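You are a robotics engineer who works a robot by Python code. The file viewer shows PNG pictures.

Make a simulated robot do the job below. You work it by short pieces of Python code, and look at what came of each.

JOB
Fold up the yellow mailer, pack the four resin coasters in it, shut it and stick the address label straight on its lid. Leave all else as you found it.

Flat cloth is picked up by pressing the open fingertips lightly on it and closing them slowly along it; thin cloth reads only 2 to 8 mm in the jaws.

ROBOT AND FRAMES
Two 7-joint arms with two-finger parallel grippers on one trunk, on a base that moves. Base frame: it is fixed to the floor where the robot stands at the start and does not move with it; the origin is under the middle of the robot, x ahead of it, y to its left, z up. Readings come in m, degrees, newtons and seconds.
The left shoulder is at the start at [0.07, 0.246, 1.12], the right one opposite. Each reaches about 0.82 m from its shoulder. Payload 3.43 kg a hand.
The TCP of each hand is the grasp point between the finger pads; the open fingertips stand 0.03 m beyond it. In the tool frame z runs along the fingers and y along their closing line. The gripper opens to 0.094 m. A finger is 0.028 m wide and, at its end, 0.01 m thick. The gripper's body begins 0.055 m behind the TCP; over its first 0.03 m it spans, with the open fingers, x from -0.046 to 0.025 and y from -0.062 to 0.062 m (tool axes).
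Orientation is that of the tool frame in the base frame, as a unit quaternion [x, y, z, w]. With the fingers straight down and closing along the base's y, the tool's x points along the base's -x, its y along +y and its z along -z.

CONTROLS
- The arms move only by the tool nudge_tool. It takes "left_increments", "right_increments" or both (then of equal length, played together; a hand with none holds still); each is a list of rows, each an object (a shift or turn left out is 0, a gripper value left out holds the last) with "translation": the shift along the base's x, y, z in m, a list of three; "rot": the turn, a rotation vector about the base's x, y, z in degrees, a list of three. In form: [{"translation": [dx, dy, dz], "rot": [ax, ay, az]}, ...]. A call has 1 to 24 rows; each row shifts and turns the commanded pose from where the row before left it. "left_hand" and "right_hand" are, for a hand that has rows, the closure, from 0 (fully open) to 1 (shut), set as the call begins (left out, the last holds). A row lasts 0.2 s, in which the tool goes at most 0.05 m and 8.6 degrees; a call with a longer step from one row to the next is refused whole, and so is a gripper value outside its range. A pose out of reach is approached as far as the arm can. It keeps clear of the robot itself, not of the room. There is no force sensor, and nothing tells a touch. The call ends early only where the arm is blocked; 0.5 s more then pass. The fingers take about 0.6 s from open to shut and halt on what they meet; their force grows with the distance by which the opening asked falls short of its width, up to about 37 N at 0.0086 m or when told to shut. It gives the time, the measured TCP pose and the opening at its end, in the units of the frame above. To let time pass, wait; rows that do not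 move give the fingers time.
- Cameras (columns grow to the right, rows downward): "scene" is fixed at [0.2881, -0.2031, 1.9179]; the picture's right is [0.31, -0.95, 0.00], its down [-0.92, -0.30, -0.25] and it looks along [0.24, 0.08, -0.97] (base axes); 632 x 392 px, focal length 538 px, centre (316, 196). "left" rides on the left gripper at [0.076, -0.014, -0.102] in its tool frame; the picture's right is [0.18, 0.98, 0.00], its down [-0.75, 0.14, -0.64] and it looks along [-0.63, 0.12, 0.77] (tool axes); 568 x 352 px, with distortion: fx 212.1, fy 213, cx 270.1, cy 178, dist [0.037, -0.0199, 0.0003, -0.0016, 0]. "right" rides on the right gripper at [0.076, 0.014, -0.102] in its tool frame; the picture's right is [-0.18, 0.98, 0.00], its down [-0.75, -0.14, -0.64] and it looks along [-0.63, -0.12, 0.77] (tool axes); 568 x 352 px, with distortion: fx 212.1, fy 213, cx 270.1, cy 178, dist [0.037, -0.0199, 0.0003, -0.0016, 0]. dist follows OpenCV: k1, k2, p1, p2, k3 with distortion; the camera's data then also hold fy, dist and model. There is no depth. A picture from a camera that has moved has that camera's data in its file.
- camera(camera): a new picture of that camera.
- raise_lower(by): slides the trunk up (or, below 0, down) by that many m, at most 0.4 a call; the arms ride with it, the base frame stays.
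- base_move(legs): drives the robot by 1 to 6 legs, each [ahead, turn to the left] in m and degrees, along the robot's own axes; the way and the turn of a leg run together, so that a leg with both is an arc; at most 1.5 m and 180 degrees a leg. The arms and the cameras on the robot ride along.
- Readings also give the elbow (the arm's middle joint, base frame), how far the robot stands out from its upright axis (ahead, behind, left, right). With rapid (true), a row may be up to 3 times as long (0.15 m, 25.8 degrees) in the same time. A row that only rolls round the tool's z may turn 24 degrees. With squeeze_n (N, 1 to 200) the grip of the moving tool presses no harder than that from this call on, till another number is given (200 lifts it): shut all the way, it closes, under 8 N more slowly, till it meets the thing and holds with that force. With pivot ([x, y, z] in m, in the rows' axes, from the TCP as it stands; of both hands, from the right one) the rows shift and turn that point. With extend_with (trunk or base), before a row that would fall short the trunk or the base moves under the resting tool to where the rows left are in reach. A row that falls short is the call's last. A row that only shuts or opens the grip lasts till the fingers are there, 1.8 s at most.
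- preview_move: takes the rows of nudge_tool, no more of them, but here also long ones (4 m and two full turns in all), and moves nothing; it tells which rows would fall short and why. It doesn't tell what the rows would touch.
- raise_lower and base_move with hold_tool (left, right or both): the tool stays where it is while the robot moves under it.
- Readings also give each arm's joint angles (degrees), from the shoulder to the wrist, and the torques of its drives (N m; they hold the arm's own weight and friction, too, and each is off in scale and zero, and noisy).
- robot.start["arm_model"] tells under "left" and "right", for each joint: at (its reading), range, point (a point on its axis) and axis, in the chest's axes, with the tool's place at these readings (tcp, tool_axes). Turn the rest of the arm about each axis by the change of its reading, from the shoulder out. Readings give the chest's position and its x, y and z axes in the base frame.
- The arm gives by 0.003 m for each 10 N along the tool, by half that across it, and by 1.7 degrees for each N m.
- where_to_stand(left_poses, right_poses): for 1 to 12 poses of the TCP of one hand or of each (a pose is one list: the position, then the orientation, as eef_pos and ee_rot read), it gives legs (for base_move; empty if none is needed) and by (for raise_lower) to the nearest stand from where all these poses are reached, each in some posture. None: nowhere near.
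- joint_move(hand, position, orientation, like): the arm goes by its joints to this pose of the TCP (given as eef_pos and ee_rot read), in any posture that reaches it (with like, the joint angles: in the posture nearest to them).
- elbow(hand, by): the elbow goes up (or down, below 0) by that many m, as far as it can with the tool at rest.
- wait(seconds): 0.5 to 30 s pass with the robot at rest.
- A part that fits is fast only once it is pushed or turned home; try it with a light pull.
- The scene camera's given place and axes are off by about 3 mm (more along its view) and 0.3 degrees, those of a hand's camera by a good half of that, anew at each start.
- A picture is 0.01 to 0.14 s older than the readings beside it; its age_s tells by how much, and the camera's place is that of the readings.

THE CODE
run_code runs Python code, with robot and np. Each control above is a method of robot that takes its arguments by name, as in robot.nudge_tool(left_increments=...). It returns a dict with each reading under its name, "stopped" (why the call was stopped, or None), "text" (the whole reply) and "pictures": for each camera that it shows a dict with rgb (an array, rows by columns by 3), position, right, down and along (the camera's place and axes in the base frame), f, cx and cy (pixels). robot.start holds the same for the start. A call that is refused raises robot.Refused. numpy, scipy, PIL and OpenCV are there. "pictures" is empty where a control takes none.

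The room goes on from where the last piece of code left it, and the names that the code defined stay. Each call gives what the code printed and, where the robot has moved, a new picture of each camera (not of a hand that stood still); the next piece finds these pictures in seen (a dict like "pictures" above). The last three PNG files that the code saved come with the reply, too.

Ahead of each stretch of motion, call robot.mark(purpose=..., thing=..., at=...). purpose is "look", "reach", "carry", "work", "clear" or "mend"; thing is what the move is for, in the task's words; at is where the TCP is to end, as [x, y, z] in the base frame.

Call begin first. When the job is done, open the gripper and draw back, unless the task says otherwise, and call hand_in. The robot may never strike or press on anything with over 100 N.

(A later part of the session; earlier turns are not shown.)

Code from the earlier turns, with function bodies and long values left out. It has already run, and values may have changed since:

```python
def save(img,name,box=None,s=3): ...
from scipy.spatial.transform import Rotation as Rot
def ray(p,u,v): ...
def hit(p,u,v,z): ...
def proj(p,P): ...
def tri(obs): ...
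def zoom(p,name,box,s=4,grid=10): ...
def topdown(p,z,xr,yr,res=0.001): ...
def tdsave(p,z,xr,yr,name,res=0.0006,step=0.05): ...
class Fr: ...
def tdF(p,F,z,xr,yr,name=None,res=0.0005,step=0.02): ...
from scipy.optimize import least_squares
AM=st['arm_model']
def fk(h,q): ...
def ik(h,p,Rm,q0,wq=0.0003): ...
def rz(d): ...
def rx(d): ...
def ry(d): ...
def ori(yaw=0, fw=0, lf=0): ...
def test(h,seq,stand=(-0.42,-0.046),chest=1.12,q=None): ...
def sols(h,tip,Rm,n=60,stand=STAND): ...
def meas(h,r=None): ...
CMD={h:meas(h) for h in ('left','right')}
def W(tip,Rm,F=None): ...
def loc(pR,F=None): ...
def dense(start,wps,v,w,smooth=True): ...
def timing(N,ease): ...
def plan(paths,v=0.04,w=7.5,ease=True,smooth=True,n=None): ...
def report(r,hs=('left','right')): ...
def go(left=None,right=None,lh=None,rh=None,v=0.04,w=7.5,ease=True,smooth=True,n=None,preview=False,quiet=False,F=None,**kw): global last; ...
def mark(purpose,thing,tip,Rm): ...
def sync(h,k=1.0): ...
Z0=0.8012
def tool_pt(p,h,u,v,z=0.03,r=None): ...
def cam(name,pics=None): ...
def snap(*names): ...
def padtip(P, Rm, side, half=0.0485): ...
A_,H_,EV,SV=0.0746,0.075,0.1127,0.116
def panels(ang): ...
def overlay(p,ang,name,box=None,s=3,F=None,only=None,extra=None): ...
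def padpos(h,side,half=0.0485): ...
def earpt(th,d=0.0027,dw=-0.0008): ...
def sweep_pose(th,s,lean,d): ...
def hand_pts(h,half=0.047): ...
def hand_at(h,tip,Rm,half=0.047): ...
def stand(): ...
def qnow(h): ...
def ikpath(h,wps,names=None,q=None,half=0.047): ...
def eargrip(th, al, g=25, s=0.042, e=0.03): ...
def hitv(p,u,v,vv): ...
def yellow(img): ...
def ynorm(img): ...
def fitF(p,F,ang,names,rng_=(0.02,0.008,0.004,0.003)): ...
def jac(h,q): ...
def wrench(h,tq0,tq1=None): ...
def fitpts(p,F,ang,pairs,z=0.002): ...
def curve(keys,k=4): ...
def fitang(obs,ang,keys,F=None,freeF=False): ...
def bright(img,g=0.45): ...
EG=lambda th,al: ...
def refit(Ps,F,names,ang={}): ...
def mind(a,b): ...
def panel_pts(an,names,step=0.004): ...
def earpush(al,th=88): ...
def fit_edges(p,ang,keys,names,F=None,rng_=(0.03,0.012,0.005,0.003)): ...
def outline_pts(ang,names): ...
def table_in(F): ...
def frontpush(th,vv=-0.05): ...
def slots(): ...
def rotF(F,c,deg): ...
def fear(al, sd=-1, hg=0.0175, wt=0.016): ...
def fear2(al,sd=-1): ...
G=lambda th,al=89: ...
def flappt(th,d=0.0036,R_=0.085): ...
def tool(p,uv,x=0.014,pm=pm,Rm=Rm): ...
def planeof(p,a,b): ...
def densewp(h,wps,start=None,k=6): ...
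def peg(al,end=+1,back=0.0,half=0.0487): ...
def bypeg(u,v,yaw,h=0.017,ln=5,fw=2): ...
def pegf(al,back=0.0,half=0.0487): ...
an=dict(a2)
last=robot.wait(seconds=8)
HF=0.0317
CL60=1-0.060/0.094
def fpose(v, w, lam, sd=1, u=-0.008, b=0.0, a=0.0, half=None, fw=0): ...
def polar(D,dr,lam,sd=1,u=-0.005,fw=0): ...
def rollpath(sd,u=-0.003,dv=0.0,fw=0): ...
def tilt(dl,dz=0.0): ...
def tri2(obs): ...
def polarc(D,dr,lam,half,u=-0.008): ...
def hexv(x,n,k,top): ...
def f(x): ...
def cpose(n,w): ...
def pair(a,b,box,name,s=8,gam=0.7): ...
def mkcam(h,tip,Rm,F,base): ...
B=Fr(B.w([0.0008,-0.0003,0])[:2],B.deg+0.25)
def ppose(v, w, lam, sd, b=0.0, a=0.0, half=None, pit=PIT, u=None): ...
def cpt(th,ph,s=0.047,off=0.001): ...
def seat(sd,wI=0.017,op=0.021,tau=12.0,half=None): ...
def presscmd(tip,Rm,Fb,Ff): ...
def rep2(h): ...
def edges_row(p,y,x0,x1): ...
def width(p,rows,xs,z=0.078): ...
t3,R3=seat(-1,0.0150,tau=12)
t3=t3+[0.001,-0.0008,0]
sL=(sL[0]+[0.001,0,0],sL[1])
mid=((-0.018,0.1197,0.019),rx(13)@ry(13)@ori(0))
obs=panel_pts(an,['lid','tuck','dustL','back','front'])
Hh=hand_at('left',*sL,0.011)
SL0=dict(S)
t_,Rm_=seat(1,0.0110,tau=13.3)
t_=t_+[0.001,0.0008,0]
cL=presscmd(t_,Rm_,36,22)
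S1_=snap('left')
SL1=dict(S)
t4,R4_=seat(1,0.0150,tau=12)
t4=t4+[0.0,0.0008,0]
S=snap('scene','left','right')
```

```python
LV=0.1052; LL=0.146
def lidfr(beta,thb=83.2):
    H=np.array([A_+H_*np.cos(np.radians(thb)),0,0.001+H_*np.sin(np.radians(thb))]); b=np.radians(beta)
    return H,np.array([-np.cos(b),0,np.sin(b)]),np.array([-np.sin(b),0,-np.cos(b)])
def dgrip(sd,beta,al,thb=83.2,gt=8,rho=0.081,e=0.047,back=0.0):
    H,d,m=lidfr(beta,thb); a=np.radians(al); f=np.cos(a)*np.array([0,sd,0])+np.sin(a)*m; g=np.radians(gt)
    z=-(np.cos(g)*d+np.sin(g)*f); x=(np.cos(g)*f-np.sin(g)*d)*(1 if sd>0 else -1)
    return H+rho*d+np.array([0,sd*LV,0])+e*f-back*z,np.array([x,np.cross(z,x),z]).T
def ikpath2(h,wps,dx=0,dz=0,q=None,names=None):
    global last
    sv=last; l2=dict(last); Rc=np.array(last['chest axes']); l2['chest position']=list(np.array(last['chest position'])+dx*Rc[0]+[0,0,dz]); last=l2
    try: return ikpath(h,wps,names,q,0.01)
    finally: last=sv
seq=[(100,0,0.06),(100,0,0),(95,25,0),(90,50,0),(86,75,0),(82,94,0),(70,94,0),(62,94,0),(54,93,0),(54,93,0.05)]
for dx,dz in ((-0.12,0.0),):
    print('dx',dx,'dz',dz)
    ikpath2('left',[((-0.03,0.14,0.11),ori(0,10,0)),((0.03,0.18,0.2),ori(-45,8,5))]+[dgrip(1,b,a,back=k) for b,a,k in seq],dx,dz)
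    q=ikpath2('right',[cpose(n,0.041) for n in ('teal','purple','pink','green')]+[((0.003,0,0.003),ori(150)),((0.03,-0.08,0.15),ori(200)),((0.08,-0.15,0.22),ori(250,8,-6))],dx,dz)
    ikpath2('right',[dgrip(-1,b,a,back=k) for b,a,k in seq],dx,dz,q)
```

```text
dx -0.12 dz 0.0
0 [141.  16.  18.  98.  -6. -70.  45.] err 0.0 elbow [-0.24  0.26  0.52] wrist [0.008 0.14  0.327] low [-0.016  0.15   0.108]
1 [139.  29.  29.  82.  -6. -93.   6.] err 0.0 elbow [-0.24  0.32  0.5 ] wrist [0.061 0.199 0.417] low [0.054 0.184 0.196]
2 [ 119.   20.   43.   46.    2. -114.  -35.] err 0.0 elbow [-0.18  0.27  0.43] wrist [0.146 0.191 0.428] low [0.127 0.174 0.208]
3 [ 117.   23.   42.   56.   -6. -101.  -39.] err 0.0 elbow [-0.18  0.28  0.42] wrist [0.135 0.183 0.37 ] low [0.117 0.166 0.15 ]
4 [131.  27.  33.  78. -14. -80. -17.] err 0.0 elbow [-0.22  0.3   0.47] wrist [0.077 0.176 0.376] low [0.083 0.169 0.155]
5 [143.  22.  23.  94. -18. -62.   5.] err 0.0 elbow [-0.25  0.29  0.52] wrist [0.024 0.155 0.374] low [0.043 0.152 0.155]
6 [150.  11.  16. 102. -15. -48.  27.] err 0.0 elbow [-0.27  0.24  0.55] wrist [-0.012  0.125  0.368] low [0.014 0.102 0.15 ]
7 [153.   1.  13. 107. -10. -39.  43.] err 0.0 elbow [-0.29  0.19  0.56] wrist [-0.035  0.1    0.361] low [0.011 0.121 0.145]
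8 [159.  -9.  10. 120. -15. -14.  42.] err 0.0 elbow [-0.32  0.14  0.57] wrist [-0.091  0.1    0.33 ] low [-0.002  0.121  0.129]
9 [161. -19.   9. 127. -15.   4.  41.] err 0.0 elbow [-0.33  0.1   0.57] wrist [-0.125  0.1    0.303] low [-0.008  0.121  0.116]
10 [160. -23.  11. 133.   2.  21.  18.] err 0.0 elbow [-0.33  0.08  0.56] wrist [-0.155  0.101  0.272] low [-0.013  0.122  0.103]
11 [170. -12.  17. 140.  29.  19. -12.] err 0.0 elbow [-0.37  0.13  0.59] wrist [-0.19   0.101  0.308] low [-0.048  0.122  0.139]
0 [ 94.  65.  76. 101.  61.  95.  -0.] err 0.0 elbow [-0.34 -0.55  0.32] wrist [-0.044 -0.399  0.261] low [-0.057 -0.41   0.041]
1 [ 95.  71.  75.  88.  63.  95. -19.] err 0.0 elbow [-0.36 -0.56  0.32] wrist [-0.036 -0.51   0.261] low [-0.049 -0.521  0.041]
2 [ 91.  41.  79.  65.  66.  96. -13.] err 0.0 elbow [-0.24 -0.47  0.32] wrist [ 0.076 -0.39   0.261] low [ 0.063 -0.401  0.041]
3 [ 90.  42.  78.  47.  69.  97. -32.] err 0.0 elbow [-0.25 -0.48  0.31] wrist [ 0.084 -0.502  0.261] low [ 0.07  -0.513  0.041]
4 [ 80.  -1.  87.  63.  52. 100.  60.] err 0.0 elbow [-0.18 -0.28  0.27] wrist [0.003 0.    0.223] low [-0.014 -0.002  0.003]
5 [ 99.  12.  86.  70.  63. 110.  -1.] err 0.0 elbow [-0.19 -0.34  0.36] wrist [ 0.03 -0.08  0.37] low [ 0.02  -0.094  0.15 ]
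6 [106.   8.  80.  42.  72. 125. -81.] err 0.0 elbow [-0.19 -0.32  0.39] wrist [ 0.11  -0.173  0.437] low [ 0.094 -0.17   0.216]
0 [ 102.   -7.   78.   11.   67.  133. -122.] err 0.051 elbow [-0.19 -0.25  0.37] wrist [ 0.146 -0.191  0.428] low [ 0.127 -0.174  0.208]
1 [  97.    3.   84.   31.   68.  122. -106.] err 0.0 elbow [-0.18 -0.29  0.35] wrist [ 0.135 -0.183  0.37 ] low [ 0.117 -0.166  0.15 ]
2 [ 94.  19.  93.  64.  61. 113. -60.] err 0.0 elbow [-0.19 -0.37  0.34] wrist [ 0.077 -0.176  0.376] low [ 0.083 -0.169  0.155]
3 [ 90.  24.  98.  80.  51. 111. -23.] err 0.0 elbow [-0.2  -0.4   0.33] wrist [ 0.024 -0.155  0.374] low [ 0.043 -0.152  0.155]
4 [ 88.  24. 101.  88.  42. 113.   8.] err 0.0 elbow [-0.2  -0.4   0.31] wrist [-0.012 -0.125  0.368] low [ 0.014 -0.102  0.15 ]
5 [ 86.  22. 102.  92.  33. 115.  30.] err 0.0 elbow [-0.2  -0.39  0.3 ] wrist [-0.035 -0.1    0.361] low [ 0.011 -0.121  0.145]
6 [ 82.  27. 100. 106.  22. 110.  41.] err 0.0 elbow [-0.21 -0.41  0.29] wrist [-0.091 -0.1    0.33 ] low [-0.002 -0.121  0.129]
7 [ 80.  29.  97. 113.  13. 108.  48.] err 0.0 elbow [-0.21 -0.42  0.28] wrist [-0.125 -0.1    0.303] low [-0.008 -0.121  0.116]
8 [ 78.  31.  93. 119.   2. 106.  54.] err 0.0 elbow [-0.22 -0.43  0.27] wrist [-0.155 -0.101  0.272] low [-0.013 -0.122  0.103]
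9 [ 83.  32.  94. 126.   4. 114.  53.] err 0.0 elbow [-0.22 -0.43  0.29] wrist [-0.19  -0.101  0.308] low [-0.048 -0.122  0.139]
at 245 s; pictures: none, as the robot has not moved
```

```python
def chest(dx=0,dth=0,dz=0):
    c=np.array(last['chest position']); Rc=np.array(last['chest axes']).T
    return c+dx*(rz(dth/2)@Rc[:,0])+[0,0,dz],rz(dth)@Rc
def ikel(h,wps,ch,elw,q=None):
    c,Rc=ch; q=qnow(h) if q is None else q; lo,hi=np.array(AM[h]['range']).T
    for i,(tip,Rm) in enumerate(wps):
        p,Rw=W(tip,Rm); p=Rc.T@(p-c); Rw=Rc.T@Rw; q0=q.copy()
        def f(x):
            a,b,J=fk(h,x); e=(Rc@J[3]+c)[2]-Z0
            return np.r_[(a-p)*10,Rot.from_matrix(b@Rw.T).as_rotvec()*2,(e-elw)*0.05,(x-q0)*0.00001]
        s=least_squares(f,np.clip(q0,lo+1,hi-1),bounds=(lo,hi)); q=s.x
        print(i,np.round(q),'err',round(np.linalg.norm(s.fun[:6]),3),'elbow',np.round(B.l(Rc@fk(h,q)[2][3]+c)-[0,0,Z0],2))
    return q
ch=chest(-0.11,5)
seq=[(97,0,0),(92,40,0),(86,75,0),(82,94,0),(70,94,0),(59,93,0),(59,93,0.045)]
for elw in (0.46,0.38):
    print('left elbow',elw); ikel('left',[((0.03,0.18,0.2),ori(-45,8,5))]+[dgrip(1,b,a,back=k) for b,a,k in seq],ch,elw)
print('right'); q=ikel('right',[cpose(n,0.041) for n in ('teal','green')]+[((0.003,0,0.003),ori(150)),((0.03,-0.08,0.15),ori(200))]+[dgrip(-1,b,a,back=k) for b,a,k in seq],ch,0.31)
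```

```text
left elbow 0.46
0 [ 128.   32.   48.   78.  -15. -101.   15.] err 0.0 elbow [-0.24  0.34  0.46]
1 [124.   9.  23.  58.  12. -91. -52.] err 0.0 elbow [-0.2   0.24  0.46]
2 [127.  29.  45.  85. -28. -78.   6.] err 0.0 elbow [-0.23  0.33  0.46]
3 [128.  33.  51.  99. -48. -73.  57.] err 0.0 elbow [-0.25  0.35  0.46]
4 [127.  33.  53. 104. -56. -73.  85.] err 0.0 elbow [-0.24  0.34  0.46]
5 [130.  37.  50. 118. -79. -66. 100.] err 0.0 elbow [-0.26  0.36  0.46]
6 [ 130.   37.   45.  127. -102.  -64.  118.] err 0.0 elbow [-0.26  0.37  0.46]
7 [133.  43.  50. 133. -95. -72. 117.] err 0.0 elbow [-0.28  0.39  0.46]
left elbow 0.38
0 [ 106.   40.   82.   78.  -27. -122.   35.] err 0.0 elbow [-0.23  0.37  0.38]
1 [ 105.   26.   71.   58.  -27. -109.  -27.] err 0.0 elbow [-0.19  0.31  0.38]
2 [106.  39.  76.  85. -45. -98.  22.] err 0.0 elbow [-0.22  0.37  0.38]
3 [107.  42.  77.  99. -58. -94.  68.] err 0.0 elbow [-0.23  0.38  0.38]
4 [107.  40.  78. 104. -64. -94.  94.] err 0.0 elbow [-0.23  0.37  0.38]
5 [108.  46.  73. 118. -83. -85. 103.] err 0.0 elbow [-0.24  0.39  0.38]
6 [ 110.   48.   65.  127. -103.  -81.  114.] err 0.0 elbow [-0.25  0.4   0.38]
7 [110.  52.  72. 133. -95. -89. 116.] err 0.0 elbow [-0.27  0.42  0.38]
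right
0 [ 87.  76.  84. 109.  57.  98.   0.] err 0.0 elbow [-0.33 -0.56  0.31]
1 [ 89.  57.  82.  62.  64.  98. -27.] err 0.0 elbow [-0.25 -0.51  0.31]
2 [90.  7. 74. 73. 68. 89. 71.] err 0.0 elbow [-0.15 -0.29  0.31]
3 [ 87.  20. 102.  80.  42. 125.  -3.] err 0.0 elbow [-0.15 -0.35  0.31]
4 [ 87.  22. 106.  59.  45. 127. -95.] err 0.0 elbow [-0.16 -0.36  0.31]
5 [ 86.  32. 104.  85.  48. 117. -35.] err 0.0 elbow [-0.17 -0.41  0.31]
6 [ 87.  32. 102.  97.  41. 114.  12.] err 0.0 elbow [-0.18 -0.41  0.31]
7 [ 87.  30. 100. 100.  35. 115.  35.] err 0.0 elbow [-0.17 -0.4   0.31]
8 [ 88.  35.  94. 113.  27. 108.  49.] err 0.0 elbow [-0.18 -0.42  0.31]
9 [ 88.  37.  87. 122.  15. 104.  60.] err 0.0 elbow [-0.19 -0.43  0.31]
10 [ 88.  37.  94. 127.  13. 115.  54.] err 0.0 elbow [-0.19 -0.44  0.31]
at 245 s; pictures: none, as the robot has not moved
```

```python
an.update(sideL=90,inL=180,front=85)
CL40=1-0.040/0.094
xl=[((-0.034,0.119,0.05),rx(9)@ry(21)@ori(0)),((-0.015,0.118,0.09),rx(3)@ry(11)@ori(-4)),((0.0,0.135,0.115),ori(-12,6,0))]
xr=[((0.036,-0.119,0.05),rx(-9)@ry(-21)@ori(180)),((0.02,-0.118,0.09),rx(-3)@ry(-13)@ori(180)),((0.012,-0.14,0.108),ori(180,-9,0))]
obs=panel_pts(an,['lid','tuck','dustL','dustR'])
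print([round(mind(obs,hand_at('left',t,Rm,0.02))*1000) for t,Rm in xl],[round(mind(obs,hand_at('right',t,Rm,0.02))*1000) for t,Rm in xr])
mark('clear','yellow mailer side walls',*xr[-1])
r=go(right=[(t3+[0,0,0.002],R3)],rh=CL40,n=1,squeeze_n=200,quiet=True)
r=go(left=xl,right=xr,v=0.025,quiet=True)
h0=B.l(meas('right')[0])
robot.mark(purpose='reach',thing='resin coasters',at=[float(x) for x in np.round(W(*cpose('teal',0.041))[0],4)])
last=robot.base_move(legs=[[-0.11,5]])
print(last['stopped'],last['robot x, y, heading'],last['chest position'])
for h in ('left','right'): CMD[h]=meas(h)
report(last)
S=snap('scene','left','right'); PE=dict(S)
overlay(cam('scene',S),an,'a.png',box=(60,50,300,260),s=5,only=['base','front','back','lid','tuck','dustL','dustR','stripL','stripR'])
```

```text
[17, 51, 47] [31, 35, 50]
None [-0.0152, -0.016, 15.2] [-0.0156, -0.0157, 1.1202]
left tip [-125.7  173.9  113.6] meas-cmd [0. 0. 0.] rot [0. 0. 0.] open 0.0399 q [156.  21.  16. 124. -18. -57.  40.] tq [9.99, -1.94, 3.98, -4.98, 0.03, -0.42, -0.1]
right tip [ -90.5 -100.8  108.6] meas-cmd [0. 0. 0.] rot [0. 0. 0.] open 0.0399 q [ 95.  37.  86. 120.  52. 104.  48.] tq [12.97, -0.09, 8.67, -0.61, -0.13, -0.02, 0.01]
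at 250 s; pictures: scene, right, left, a.png
```

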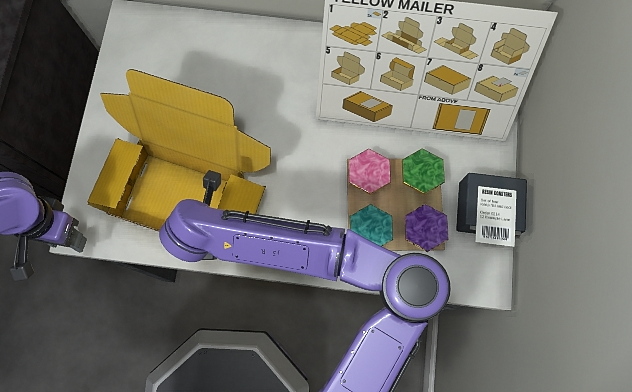

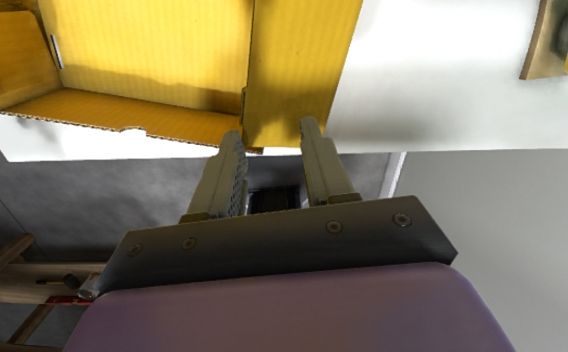

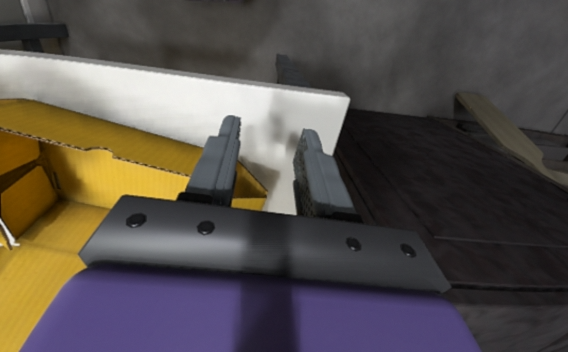

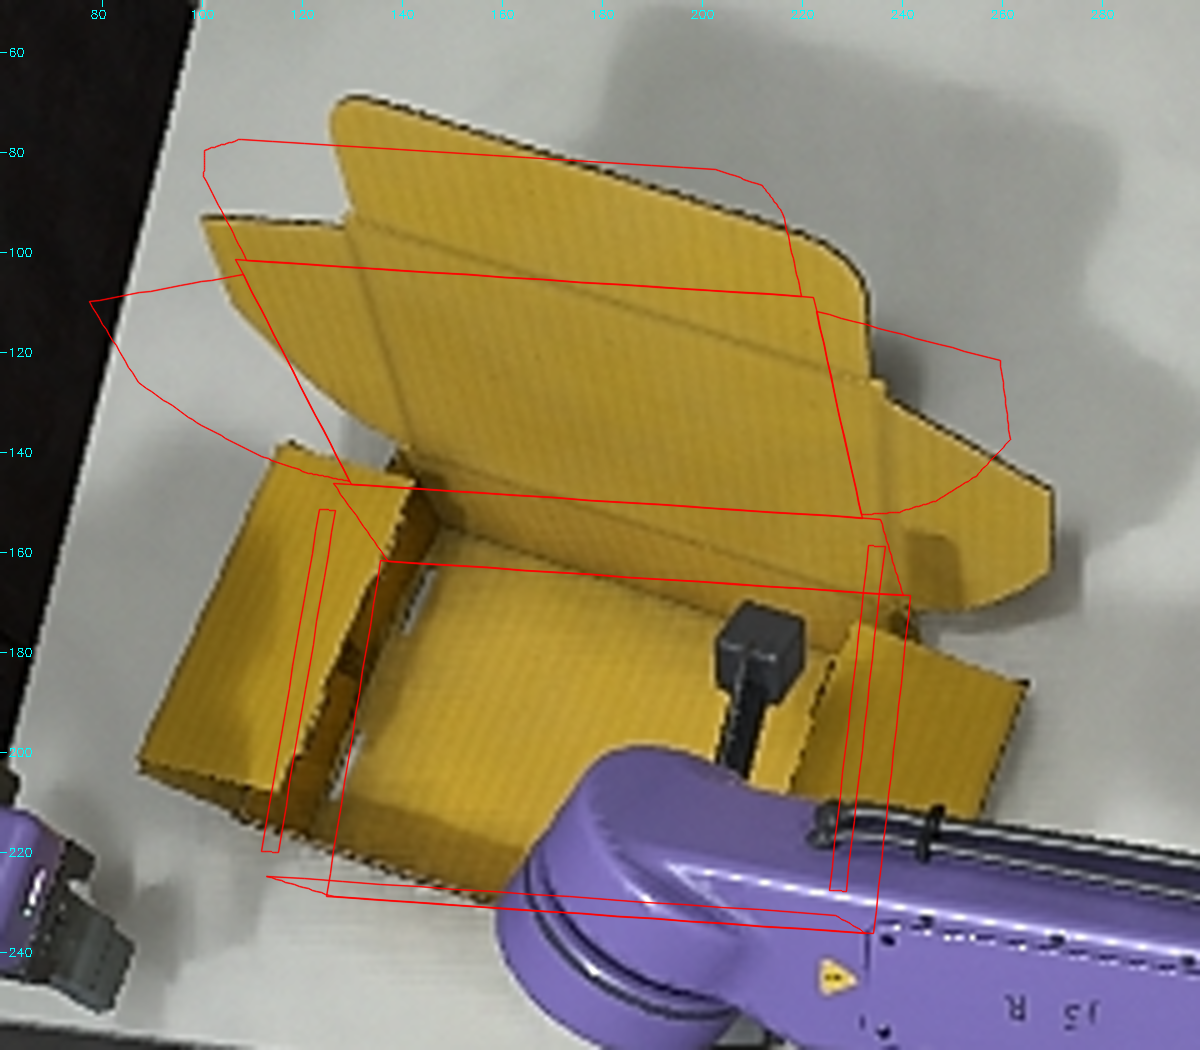

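```python
ps=cam('scene',S); pr=cam('right',S); pl_=cam('left',S)
zoom(S['scene'],'a.png',(80,60,280,240),s=6)
Bprev=B; B=Fr(B.w([0.0,-0.012,0])[:2],B.deg-12)
an.update(sideL=48,inL=100,sideR=45,inR=100)
ob=[(ps,'inL',1,(115.3,208.3)),(ps,'inL',2,(142.8,146)),(ps,'sideL',1,(87,203.3)),(ps,'sideL',2,(117.5,137.6)),(ps,'sideR',2,(265.3,185.8)),(ps,'inR',2,(230.5,172.5)),(ps,'dustL',5,(99.7,92.8)),(ps,'dustR',5,(270,147.8)),(ps,'lid',1,(236.5,125.7)),(ps,'back',2,(139.5,140))]
a2,F2=fitang(ob,an,['sideR','inR','sideL','inL','back','lid'],freeF=True)
B=F2; an=dict(a2); print(B.c,B.deg,Bprev.l(B.c))
overlay(pr,an,'b.png',s=2,extra=slots()); overlay(pl_,an,'c.png',s=2)
```

```text
{'sideR': 51.2, 'inR': 100.2, 'sideL': 48.9, 'inL': 112.5, 'back': 85.3, 'lid': -13.6} res [ 0.2 -0.4  0.1 -0.1  0.1  0.1 -0.3  0.1 -0.3 -0.   0.1  0.3  0.3  0.3  0.3 -0.3  0.   0.3 -0.5 -0.3] (array([-0.0098,  0.01  ,  0.    ]), np.float64(-0.6666241708084324))
[0.4658 0.1514 0.    ] -0.6666241708084324 [-0.0075 -0.0002  0.    ]
at 250 s; pictures: a.png, b.png, c.png
```

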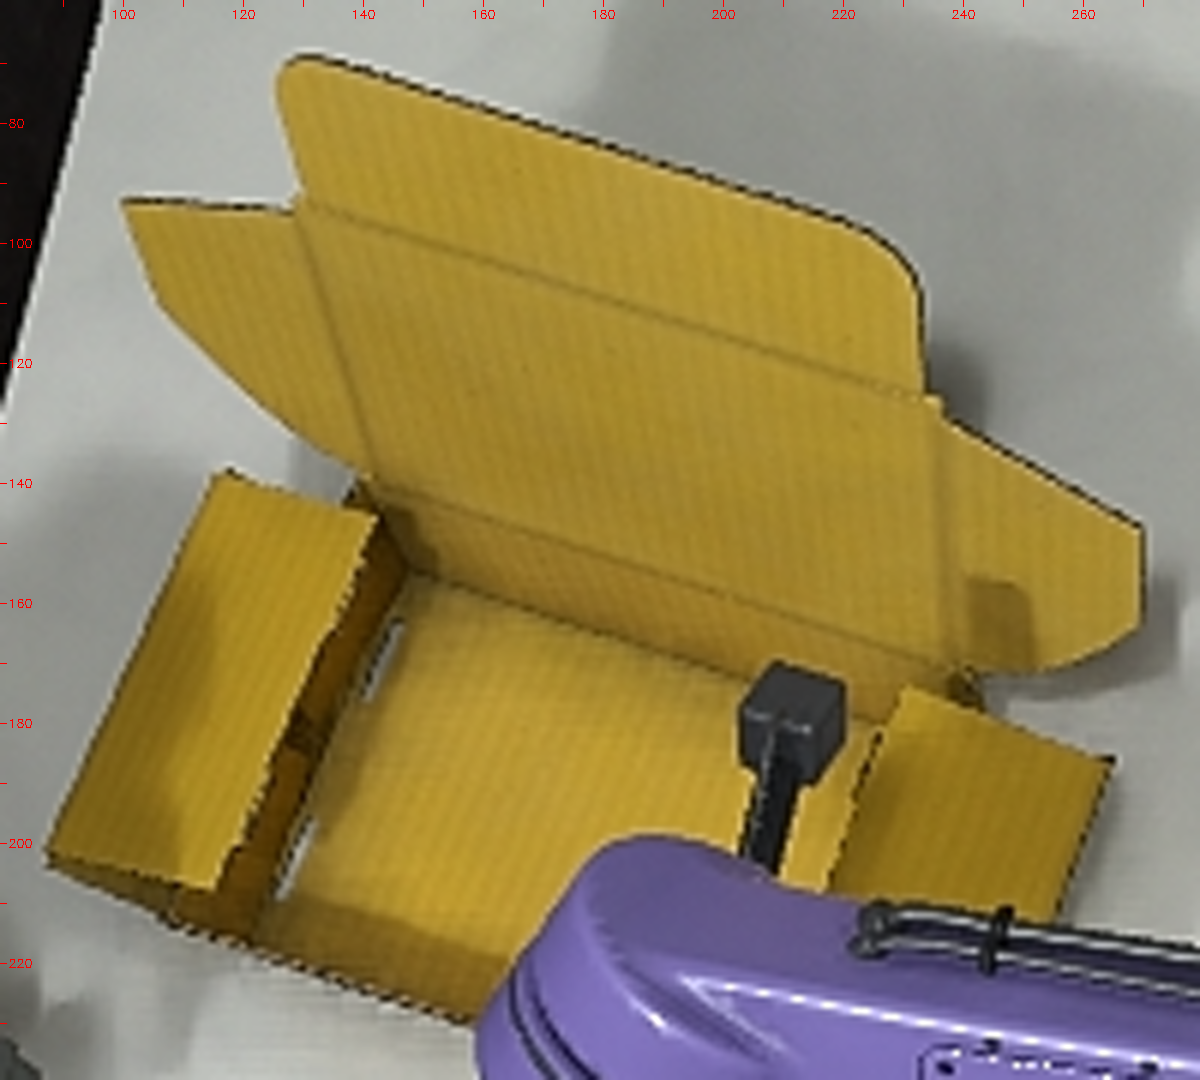

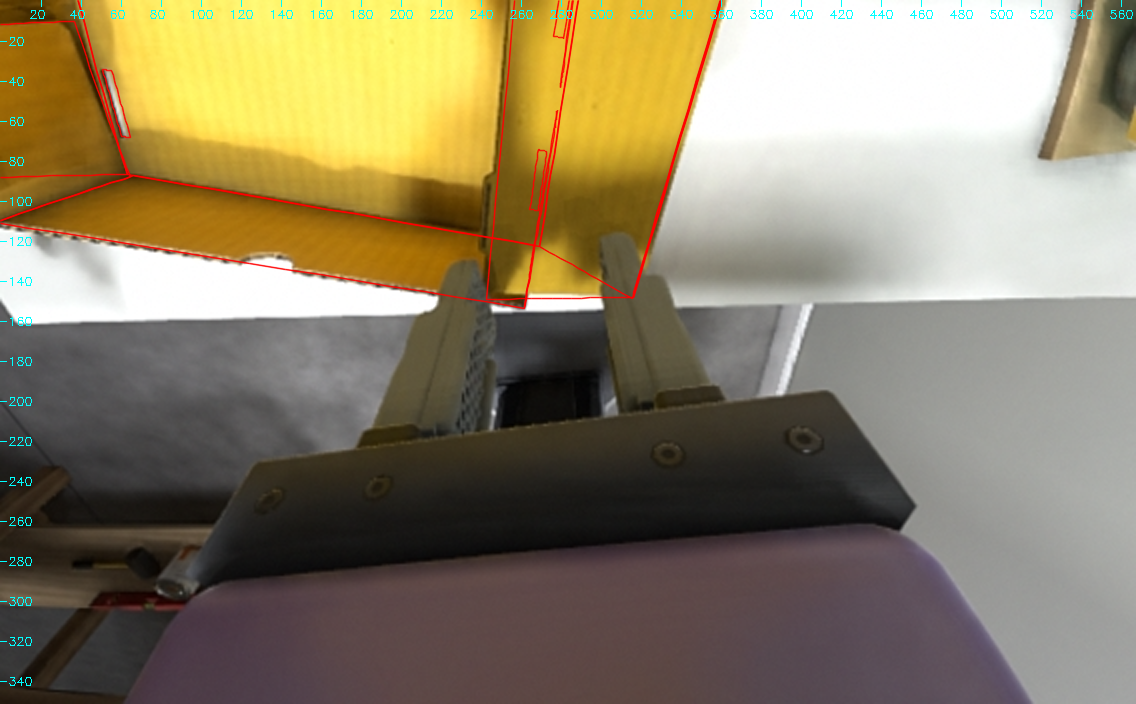

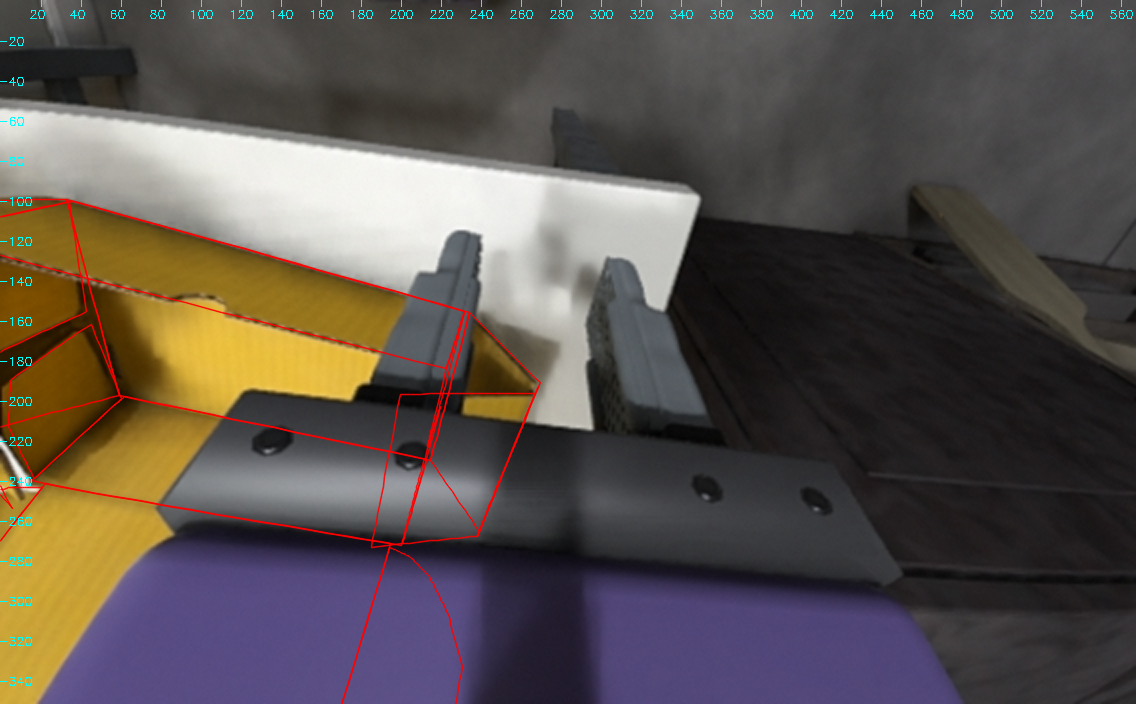

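```python
pair(S['left'],S['left'],(235,165,295,215),'a.png',s=12,gam=0.6)
pair(S['right'],S['right'],(230,70,330,160),'b.png',s=7,gam=0.8)
for h in ('left','right'): print(h,loc(CMD[h])[0].round(4),np.round(np.degrees(Rot.from_matrix(loc(CMD[h])[1]@ori(0 if h=='left' else 180).T).as_rotvec()),1))
c=np.array(last['chest position']); Rc=np.array(last['chest axes']).T
for s_ in (1,-1): print('shoulder',(B.l(c+Rc@[0.07,s_*0.246,0])-[0,0,Z0]).round(3))
P=panels(an); print(P['inL'].round(3),P['inR'].round(3))
```

```text
left [-0.1584  0.1386  0.1136] [-1.4  6.   7.5]
right [-0.0549 -0.1183  0.1086] [ 1.7 -8.9 19.4]
shoulder [-0.48   0.083  0.319]
shoulder [-0.344 -0.39   0.319]
[[-0.071  0.164  0.064]
 [-0.068  0.094  0.088]
 [ 0.068  0.094  0.088]
 [ 0.071  0.164  0.064]] [[-0.071 -0.162  0.066]
 [-0.068 -0.098  0.102]
 [ 0.068 -0.098  0.102]
 [ 0.071 -0.162  0.066]]
at 250 s; pictures: a.png, b.png
```

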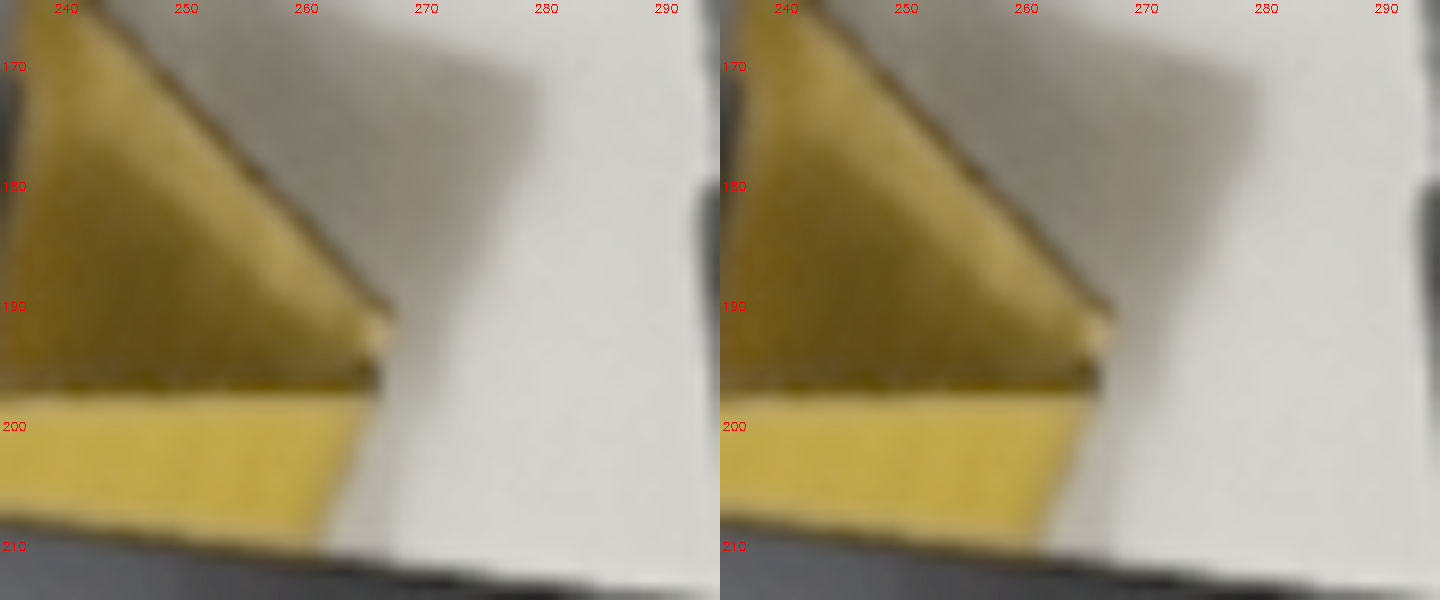

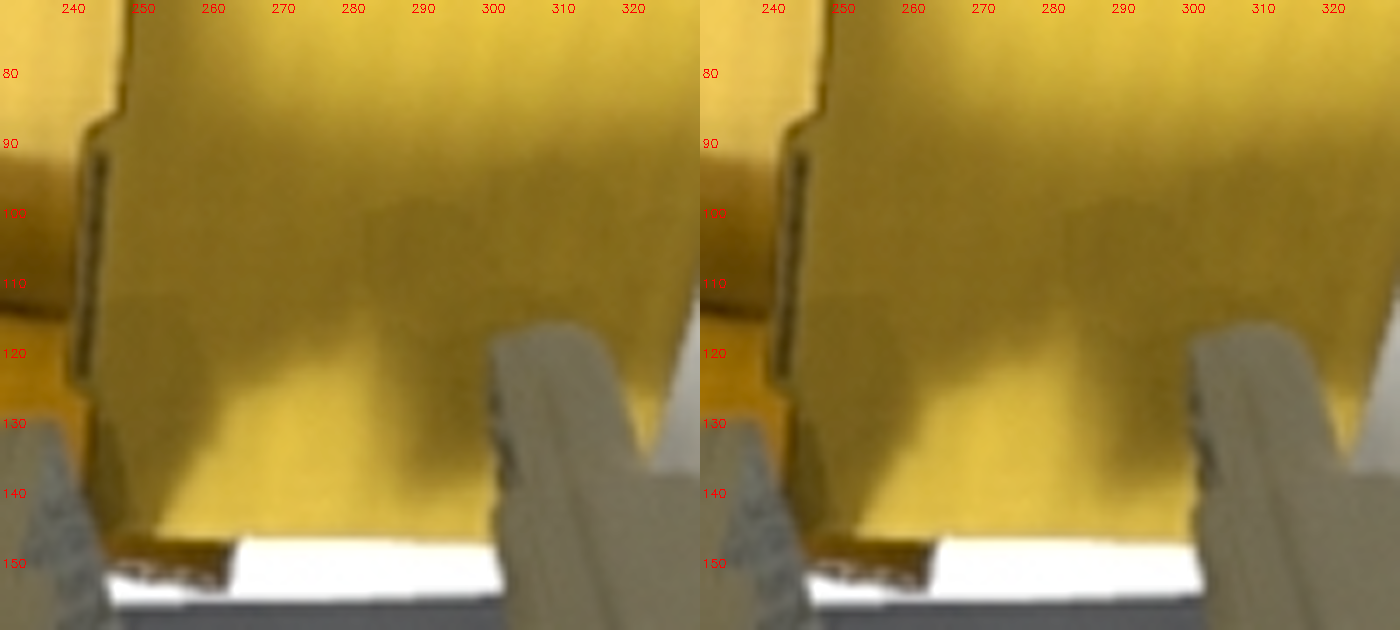

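```python
Bt=Fr(np.array([0.476,0.135]),14.0)
def toF(pose,Ff,Ft): return loc(W(pose[0],pose[1],Ff),Ft)
PIT=33.0
def opose(th,along,lam,sd,gap=0.001,back=0.0,pit=None):
    d=np.array([np.cos(np.radians(th)),np.sin(np.radians(th))]); O=np.array([SV,0.001])+along*d+(0.001+gap)*np.array([d[1],-d[0]])
    l=np.radians(lam); I=O+2*HF*np.array([-np.cos(l),np.sin(l)])+back*np.array([np.sin(l),np.cos(l)])
    return ppose(I[0],I[1],lam,sd,pit=PIT if pit is None else pit)
preR=opose(50,0.064,48,-1,gap=0.007,back=0.035)
FW=((-0.0783,0.05,0.030),ori(-90,-3,12))
wl=[((-0.135,0.105,0.115),ori(-25,2,4)),((-0.092,0.062,0.108),ori(-72,-2,10)),((-0.081,0.056,0.078),ori(-88,-3,12)),FW]
wr=[((-0.04,-0.135,0.13),rx(12)@ry(-14)@ori(196)),toF(((0.01,-0.165,0.125),rx(34)@ry(-26)@ori(180)),Bt,B),toF(preR,Bt,B)]
allp=['lid','tuck','dustR','dustL','back','sideR','inR','sideL','inL','frontL','frontR']
obs=panel_pts(an,allp+['front']); obsT=B.l(Bt.w(obs))
print('left',[round(mind(obs,hand_at('left',t,Rm,0.02))*1000) for t,Rm in densewp('left',wl,k=3)])
print('right',[round(mind(obs,hand_at('right',t,Rm,0.03))*1000) for t,Rm in densewp('right',wr,k=3)],'after turn',round(mind(obsT,hand_at('right',*wr[-1],0.03))*1000))
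ikpath('left',wl+[toF(FW,Bt,B)],half=0.02); ikpath('right',wr,half=0.03)
```

```text
left [68, 60, 49, 34, 25, 20, 16, 18, 20, 19, 19, 18]
right [13, 21, 30, 37, 46, 34, 21, 8, 2] after turn 26
0 [151.  27.  25. 122. -27. -58.  19.] err 0.0 elbow [-0.37  0.24  0.53] wrist [-0.127  0.12   0.334] low [-0.11   0.126  0.113]
1 [137.  33.  39. 116. -37. -59. -20.] err 0.0 elbow [-0.34  0.27  0.49] wrist [-0.1    0.1    0.325] low [-0.068  0.084  0.105]
2 [129.  35.  42. 114. -44. -56. -35.] err 0.0 elbow [-0.32  0.28  0.46] wrist [-0.092  0.102  0.293] low [-0.111  0.069  0.074]
3 [122.  31.  41. 112. -50. -50. -36.] err 0.0 elbow [-0.3   0.28  0.44] wrist [-0.09   0.096  0.245] low [-0.108  0.064  0.026]
4 [127.  22.  38. 115. -52. -40. -16.] err 0.0 elbow [-0.28  0.24  0.46] wrist [-0.1    0.054  0.245] low [-0.11   0.018  0.026]
0 [ 93.  47.  90. 128.  48.  97.  54.] err 0.0 elbow [-0.08 -0.51  0.33] wrist [-0.093 -0.179  0.339] low [-0.042 -0.176  0.121]
1 [ 80.  70.  96. 123.  65.  55.  50.] err 0.0 elbow [-0.15 -0.61  0.3 ] wrist [-0.003 -0.305  0.289] low [ 0.057 -0.205  0.098]
2 [ 69.  72.  96. 118.  73.  29.  54.] err 0.0 elbow [-0.16 -0.62  0.28] wrist [ 0.014 -0.337  0.22 ] low [ 0.089 -0.197  0.062]
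at 250 s; pictures: none, as the robot has not moved
```

```python
mark('mend','hold the yellow mailer by its front wall',*FW)
r=go(left=wl,right=wr[:2],rh=CL60,v=0.03,quiet=True)
r=go(left=[FW],lh=1.0,n=4,squeeze_n=30)
FWt=(np.array(FW[0])+[0,0,-0.0005],FW[1])
mark('mend','turn the yellow mailer straight',*toF(FWt,Bt,B))
r=go(left=[toF(FWt,Bt,B)],right=wr[2:],v=0.012,w=3)
Bo=B; B=Bt
S=snap('scene','left','right')
overlay(cam('scene',S),an,'a.png',box=(60,50,320,260),s=4); overlay(cam('right',S),an,'b.png',s=2)
```

```text
left tip [-79.7  49.9  30.9] meas-cmd [-1.4 -0.1  0.9] rot [-0.4 -0.1  0.1] open 0.007 q [121.  33.  42. 113. -52. -51. -35.] tq [12.49, -0.72, 6.98, -2.2, -0.13, -0.43, -0.07]
left tip [-79.4  11.   31.3] meas-cmd [-1.4 -1.3  1.8] rot [-0.3 -0.3 -0.1] open 0.007 q [125.  23.  40. 115. -54. -42. -15.] tq [12.46, 0.04, 6.38, -2.03, -0.01, -0.01, -0.05]
right tip [  94.9 -175.6   99.1] meas-cmd [-0.1 -1.9  2.2] rot [-0.1 -0.   0.1] open 0.0599 q [ 67.  72.  98. 118.  72.  30.  53.] tq [10.6, 3.19, 9.07, 1.9, 0.09, -0.79, 0.06]
at 258 s; pictures: scene, right, left, a.png, b.png
```

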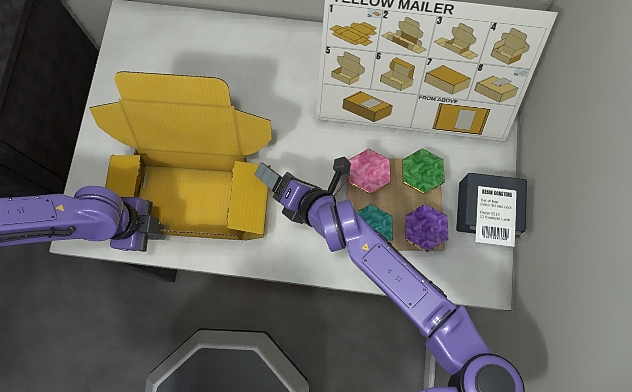

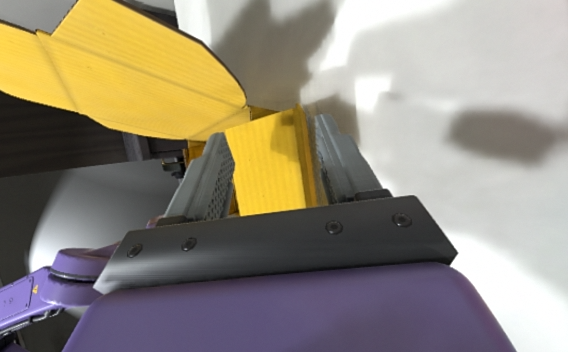

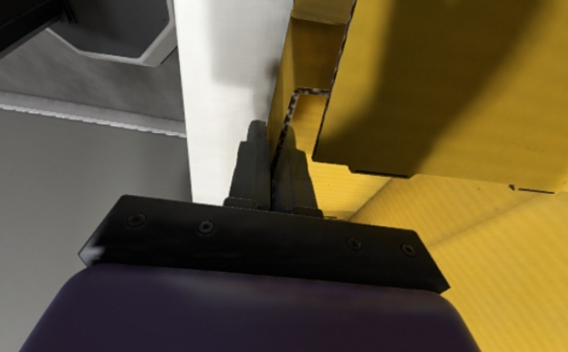

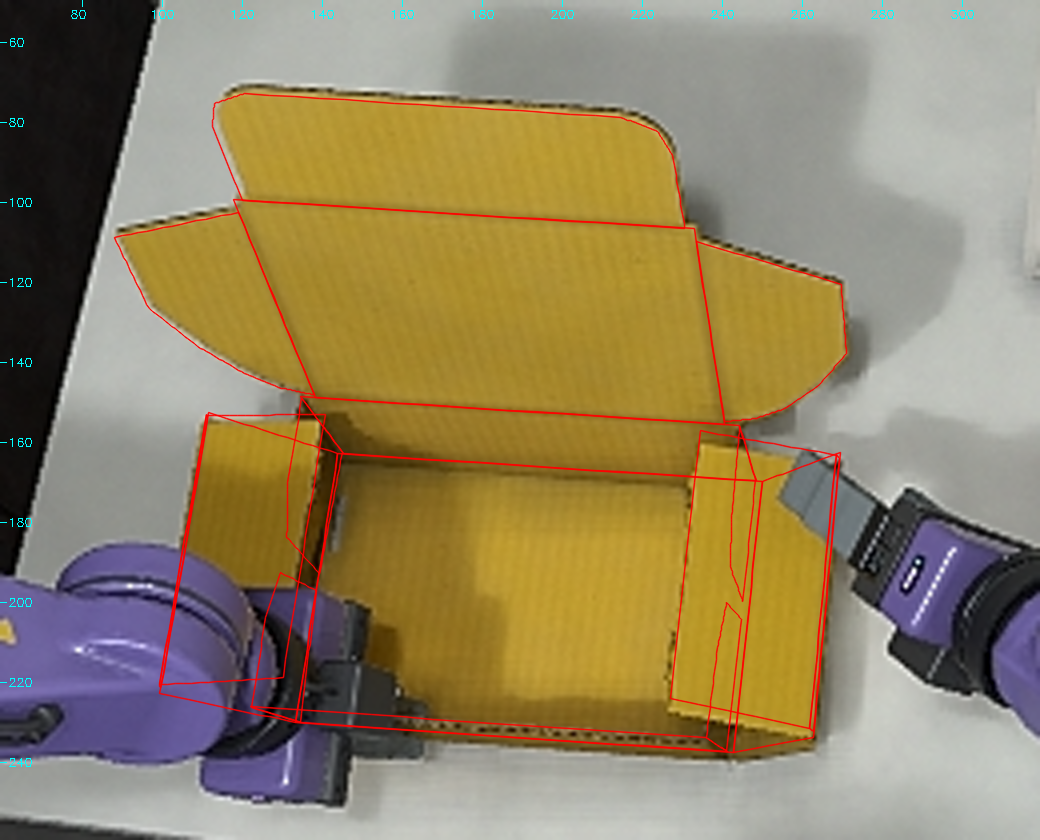

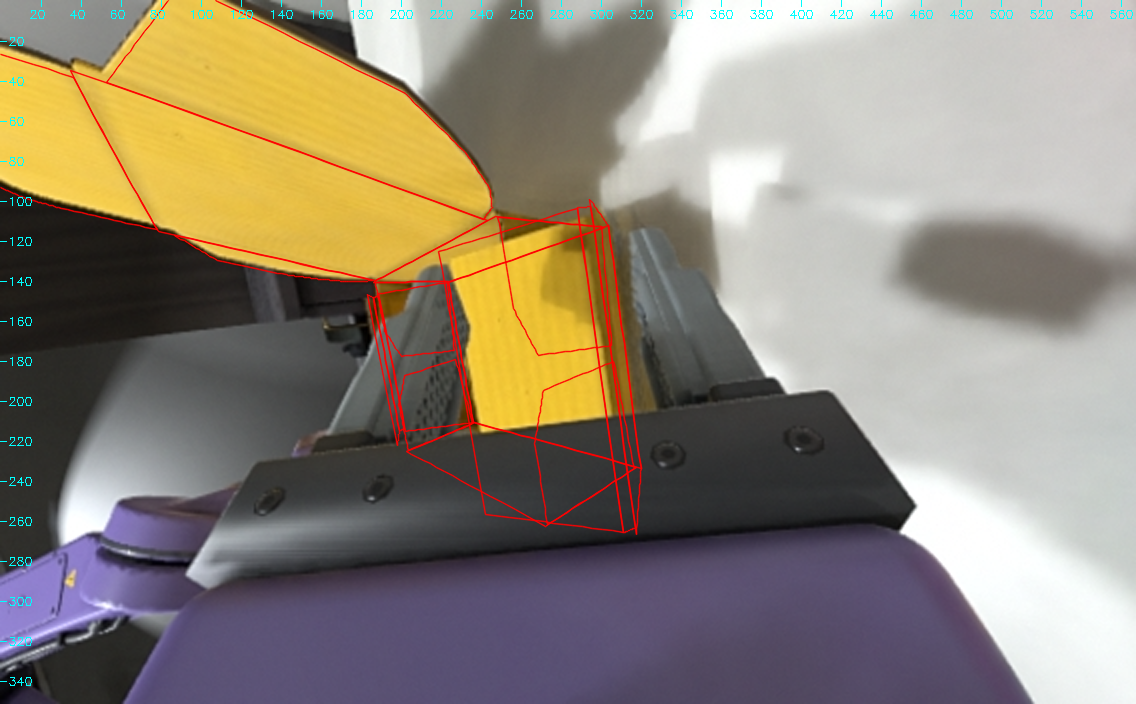

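```python
S=snap('scene','left','right')
ps=cam('scene',S); pl_=cam('left',S); pr=cam('right',S)
overlay(ps,an,'s.png',box=(110,40,350,260),s=4,only=['none'])
overlay(pl_,an,'l.png',s=2,only=['none'])
overlay(pr,an,'r.png',s=2,only=['none'])
report(last)
print(last['text'])
```

```text
left tip [-79.9  49.1  31.3] meas-cmd [-1.6 -0.9  1.8] rot [-0.3 -0.3 -0.1] open 0.007 q [125.  23.  40. 115. -54. -42. -15.] tq [12.46, 0.04, 6.38, -2.03, -0.01, -0.01, -0.05]
right tip [  41.4 -175.5   99.1] meas-cmd [-0.6 -1.8  2.2] rot [-0.1 -0.   0.1] open 0.0599 q [ 67.  72.  98. 118.  72.  30.  53.] tq [10.6, 3.19, 9.07, 1.9, 0.09, -0.79, 0.06]
t: 257.8
left_eef_pos: [0.3834, 0.1691, 0.8618]
left_ee_rot: [0.615, 0.781, -0.044, 0.102]
left_opening: 0.007
left_joint angles: [125.4, 23.1, 39.5, 115.0, -54.2, -41.6, -14.8]
left_joint torques: [12.46, 0.04, 6.38, -2.03, -0.01, -0.01, -0.05]
left_elbow: [0.1859, 0.3954, 1.2635]
right_eef_pos: [0.5473, -0.0474, 0.9172]
right_ee_rot: [0.884, -0.007, 0.21, -0.418]
right_opening: 0.0599
right_joint angles: [67.0, 72.0, 98.4, 117.7, 72.5, 29.6, 53.2]
right_joint torques: [10.6, 3.19, 9.07, 1.9, 0.09, -0.79, 0.06]
right_elbow: [0.2881, -0.4646, 1.0789]
left joints allow a turn about the tool's z of: [170.0, -240.0]
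right joints allow a turn about the tool's z of: [120.0, -230.0]
trunk travel left (down, up): [-0.7, 0.14]
robot x, y, heading: [-0.0152, -0.016, 15.2]
stands out: [0.565, 0.272, 0.416, 0.582]
chest position: [-0.0168, -0.0156, 1.1218]
chest axes: [[0.9643, 0.2647, 0.0001], [-0.2647, 0.9643, 0.0], [0.0, -0.0001, 1.0]]
at 258 s; pictures: s.png, l.png, r.png
```

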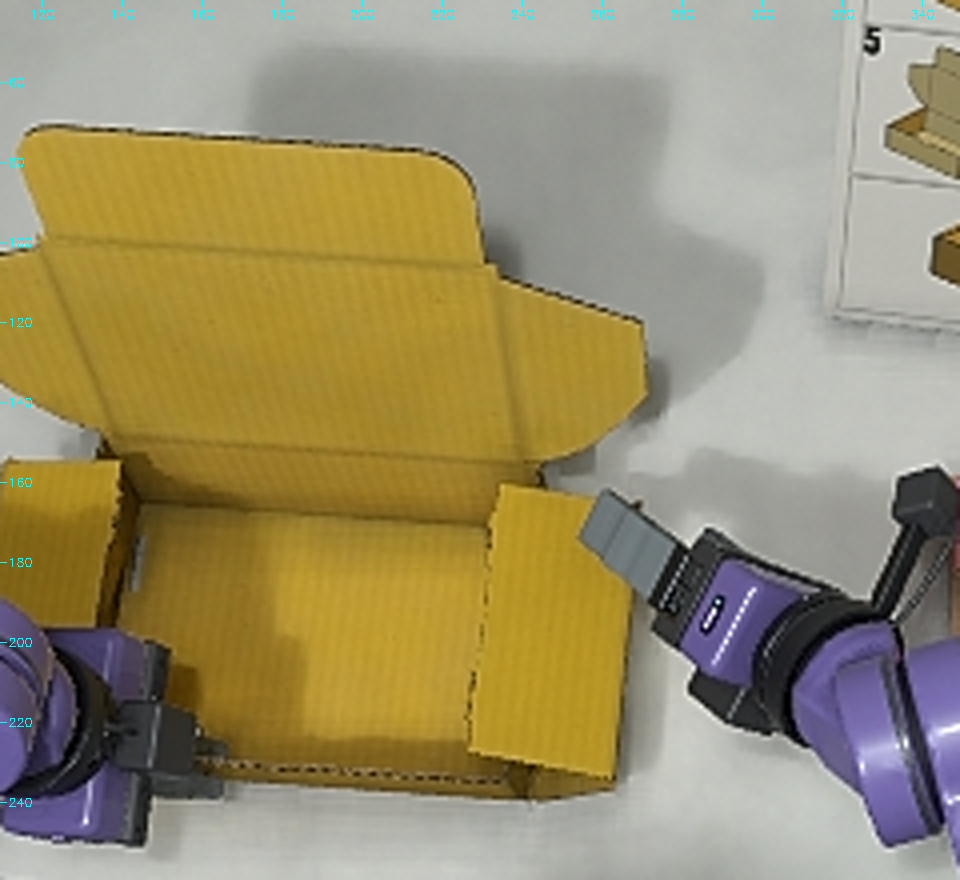

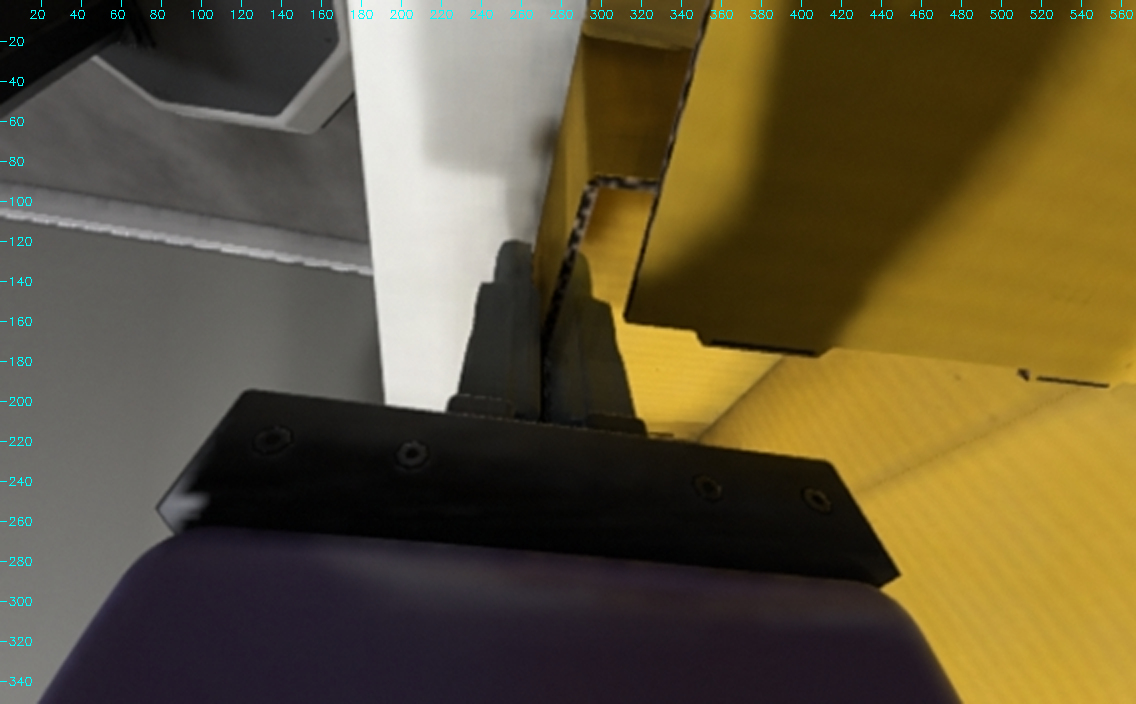

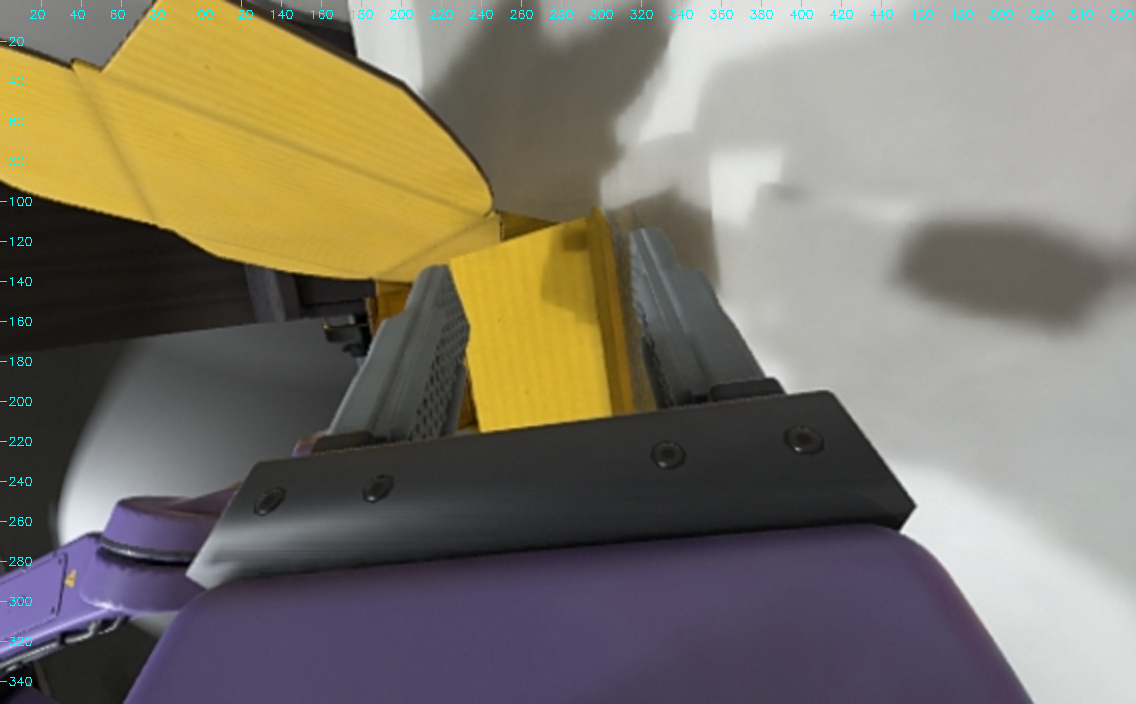

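```python
zoom(pl_,'z1.png',(335,150,435,200),s=10)
zoom(pl_,'z2.png',(490,165,568,205),s=12)
overlay(ps,an,'s.png',box=(110,130,290,260),s=6,extra=slots())
print(B.l(pl_['position'])-[0,0,Z0], B.l(pr['position'])-[0,0,Z0], B.l(ps['position'])-[0,0,Z0])
print(list(last.keys()))
```

```text
[-0.0976  0.1513  0.144 ] [ 0.0326 -0.2964  0.1913] [-0.2661 -0.2828  1.1167]
['stopped', 'text', 't', 'left_eef_pos', 'left_ee_rot', 'left_opening', 'left_joint angles', 'left_joint torques', 'left_elbow', 'right_eef_pos', 'right_ee_rot', 'right_opening', 'right_joint angles', 'right_joint torques', 'right_elbow', "left joints allow a turn about the tool's z of", "right joints allow a turn about the tool's z of", 'trunk travel left (down, up)', 'robot x, y, heading', 'stands out', 'chest position', 'chest axes', 'pictures']
at 258 s; pictures: z1.png, z2.png, s.png
```

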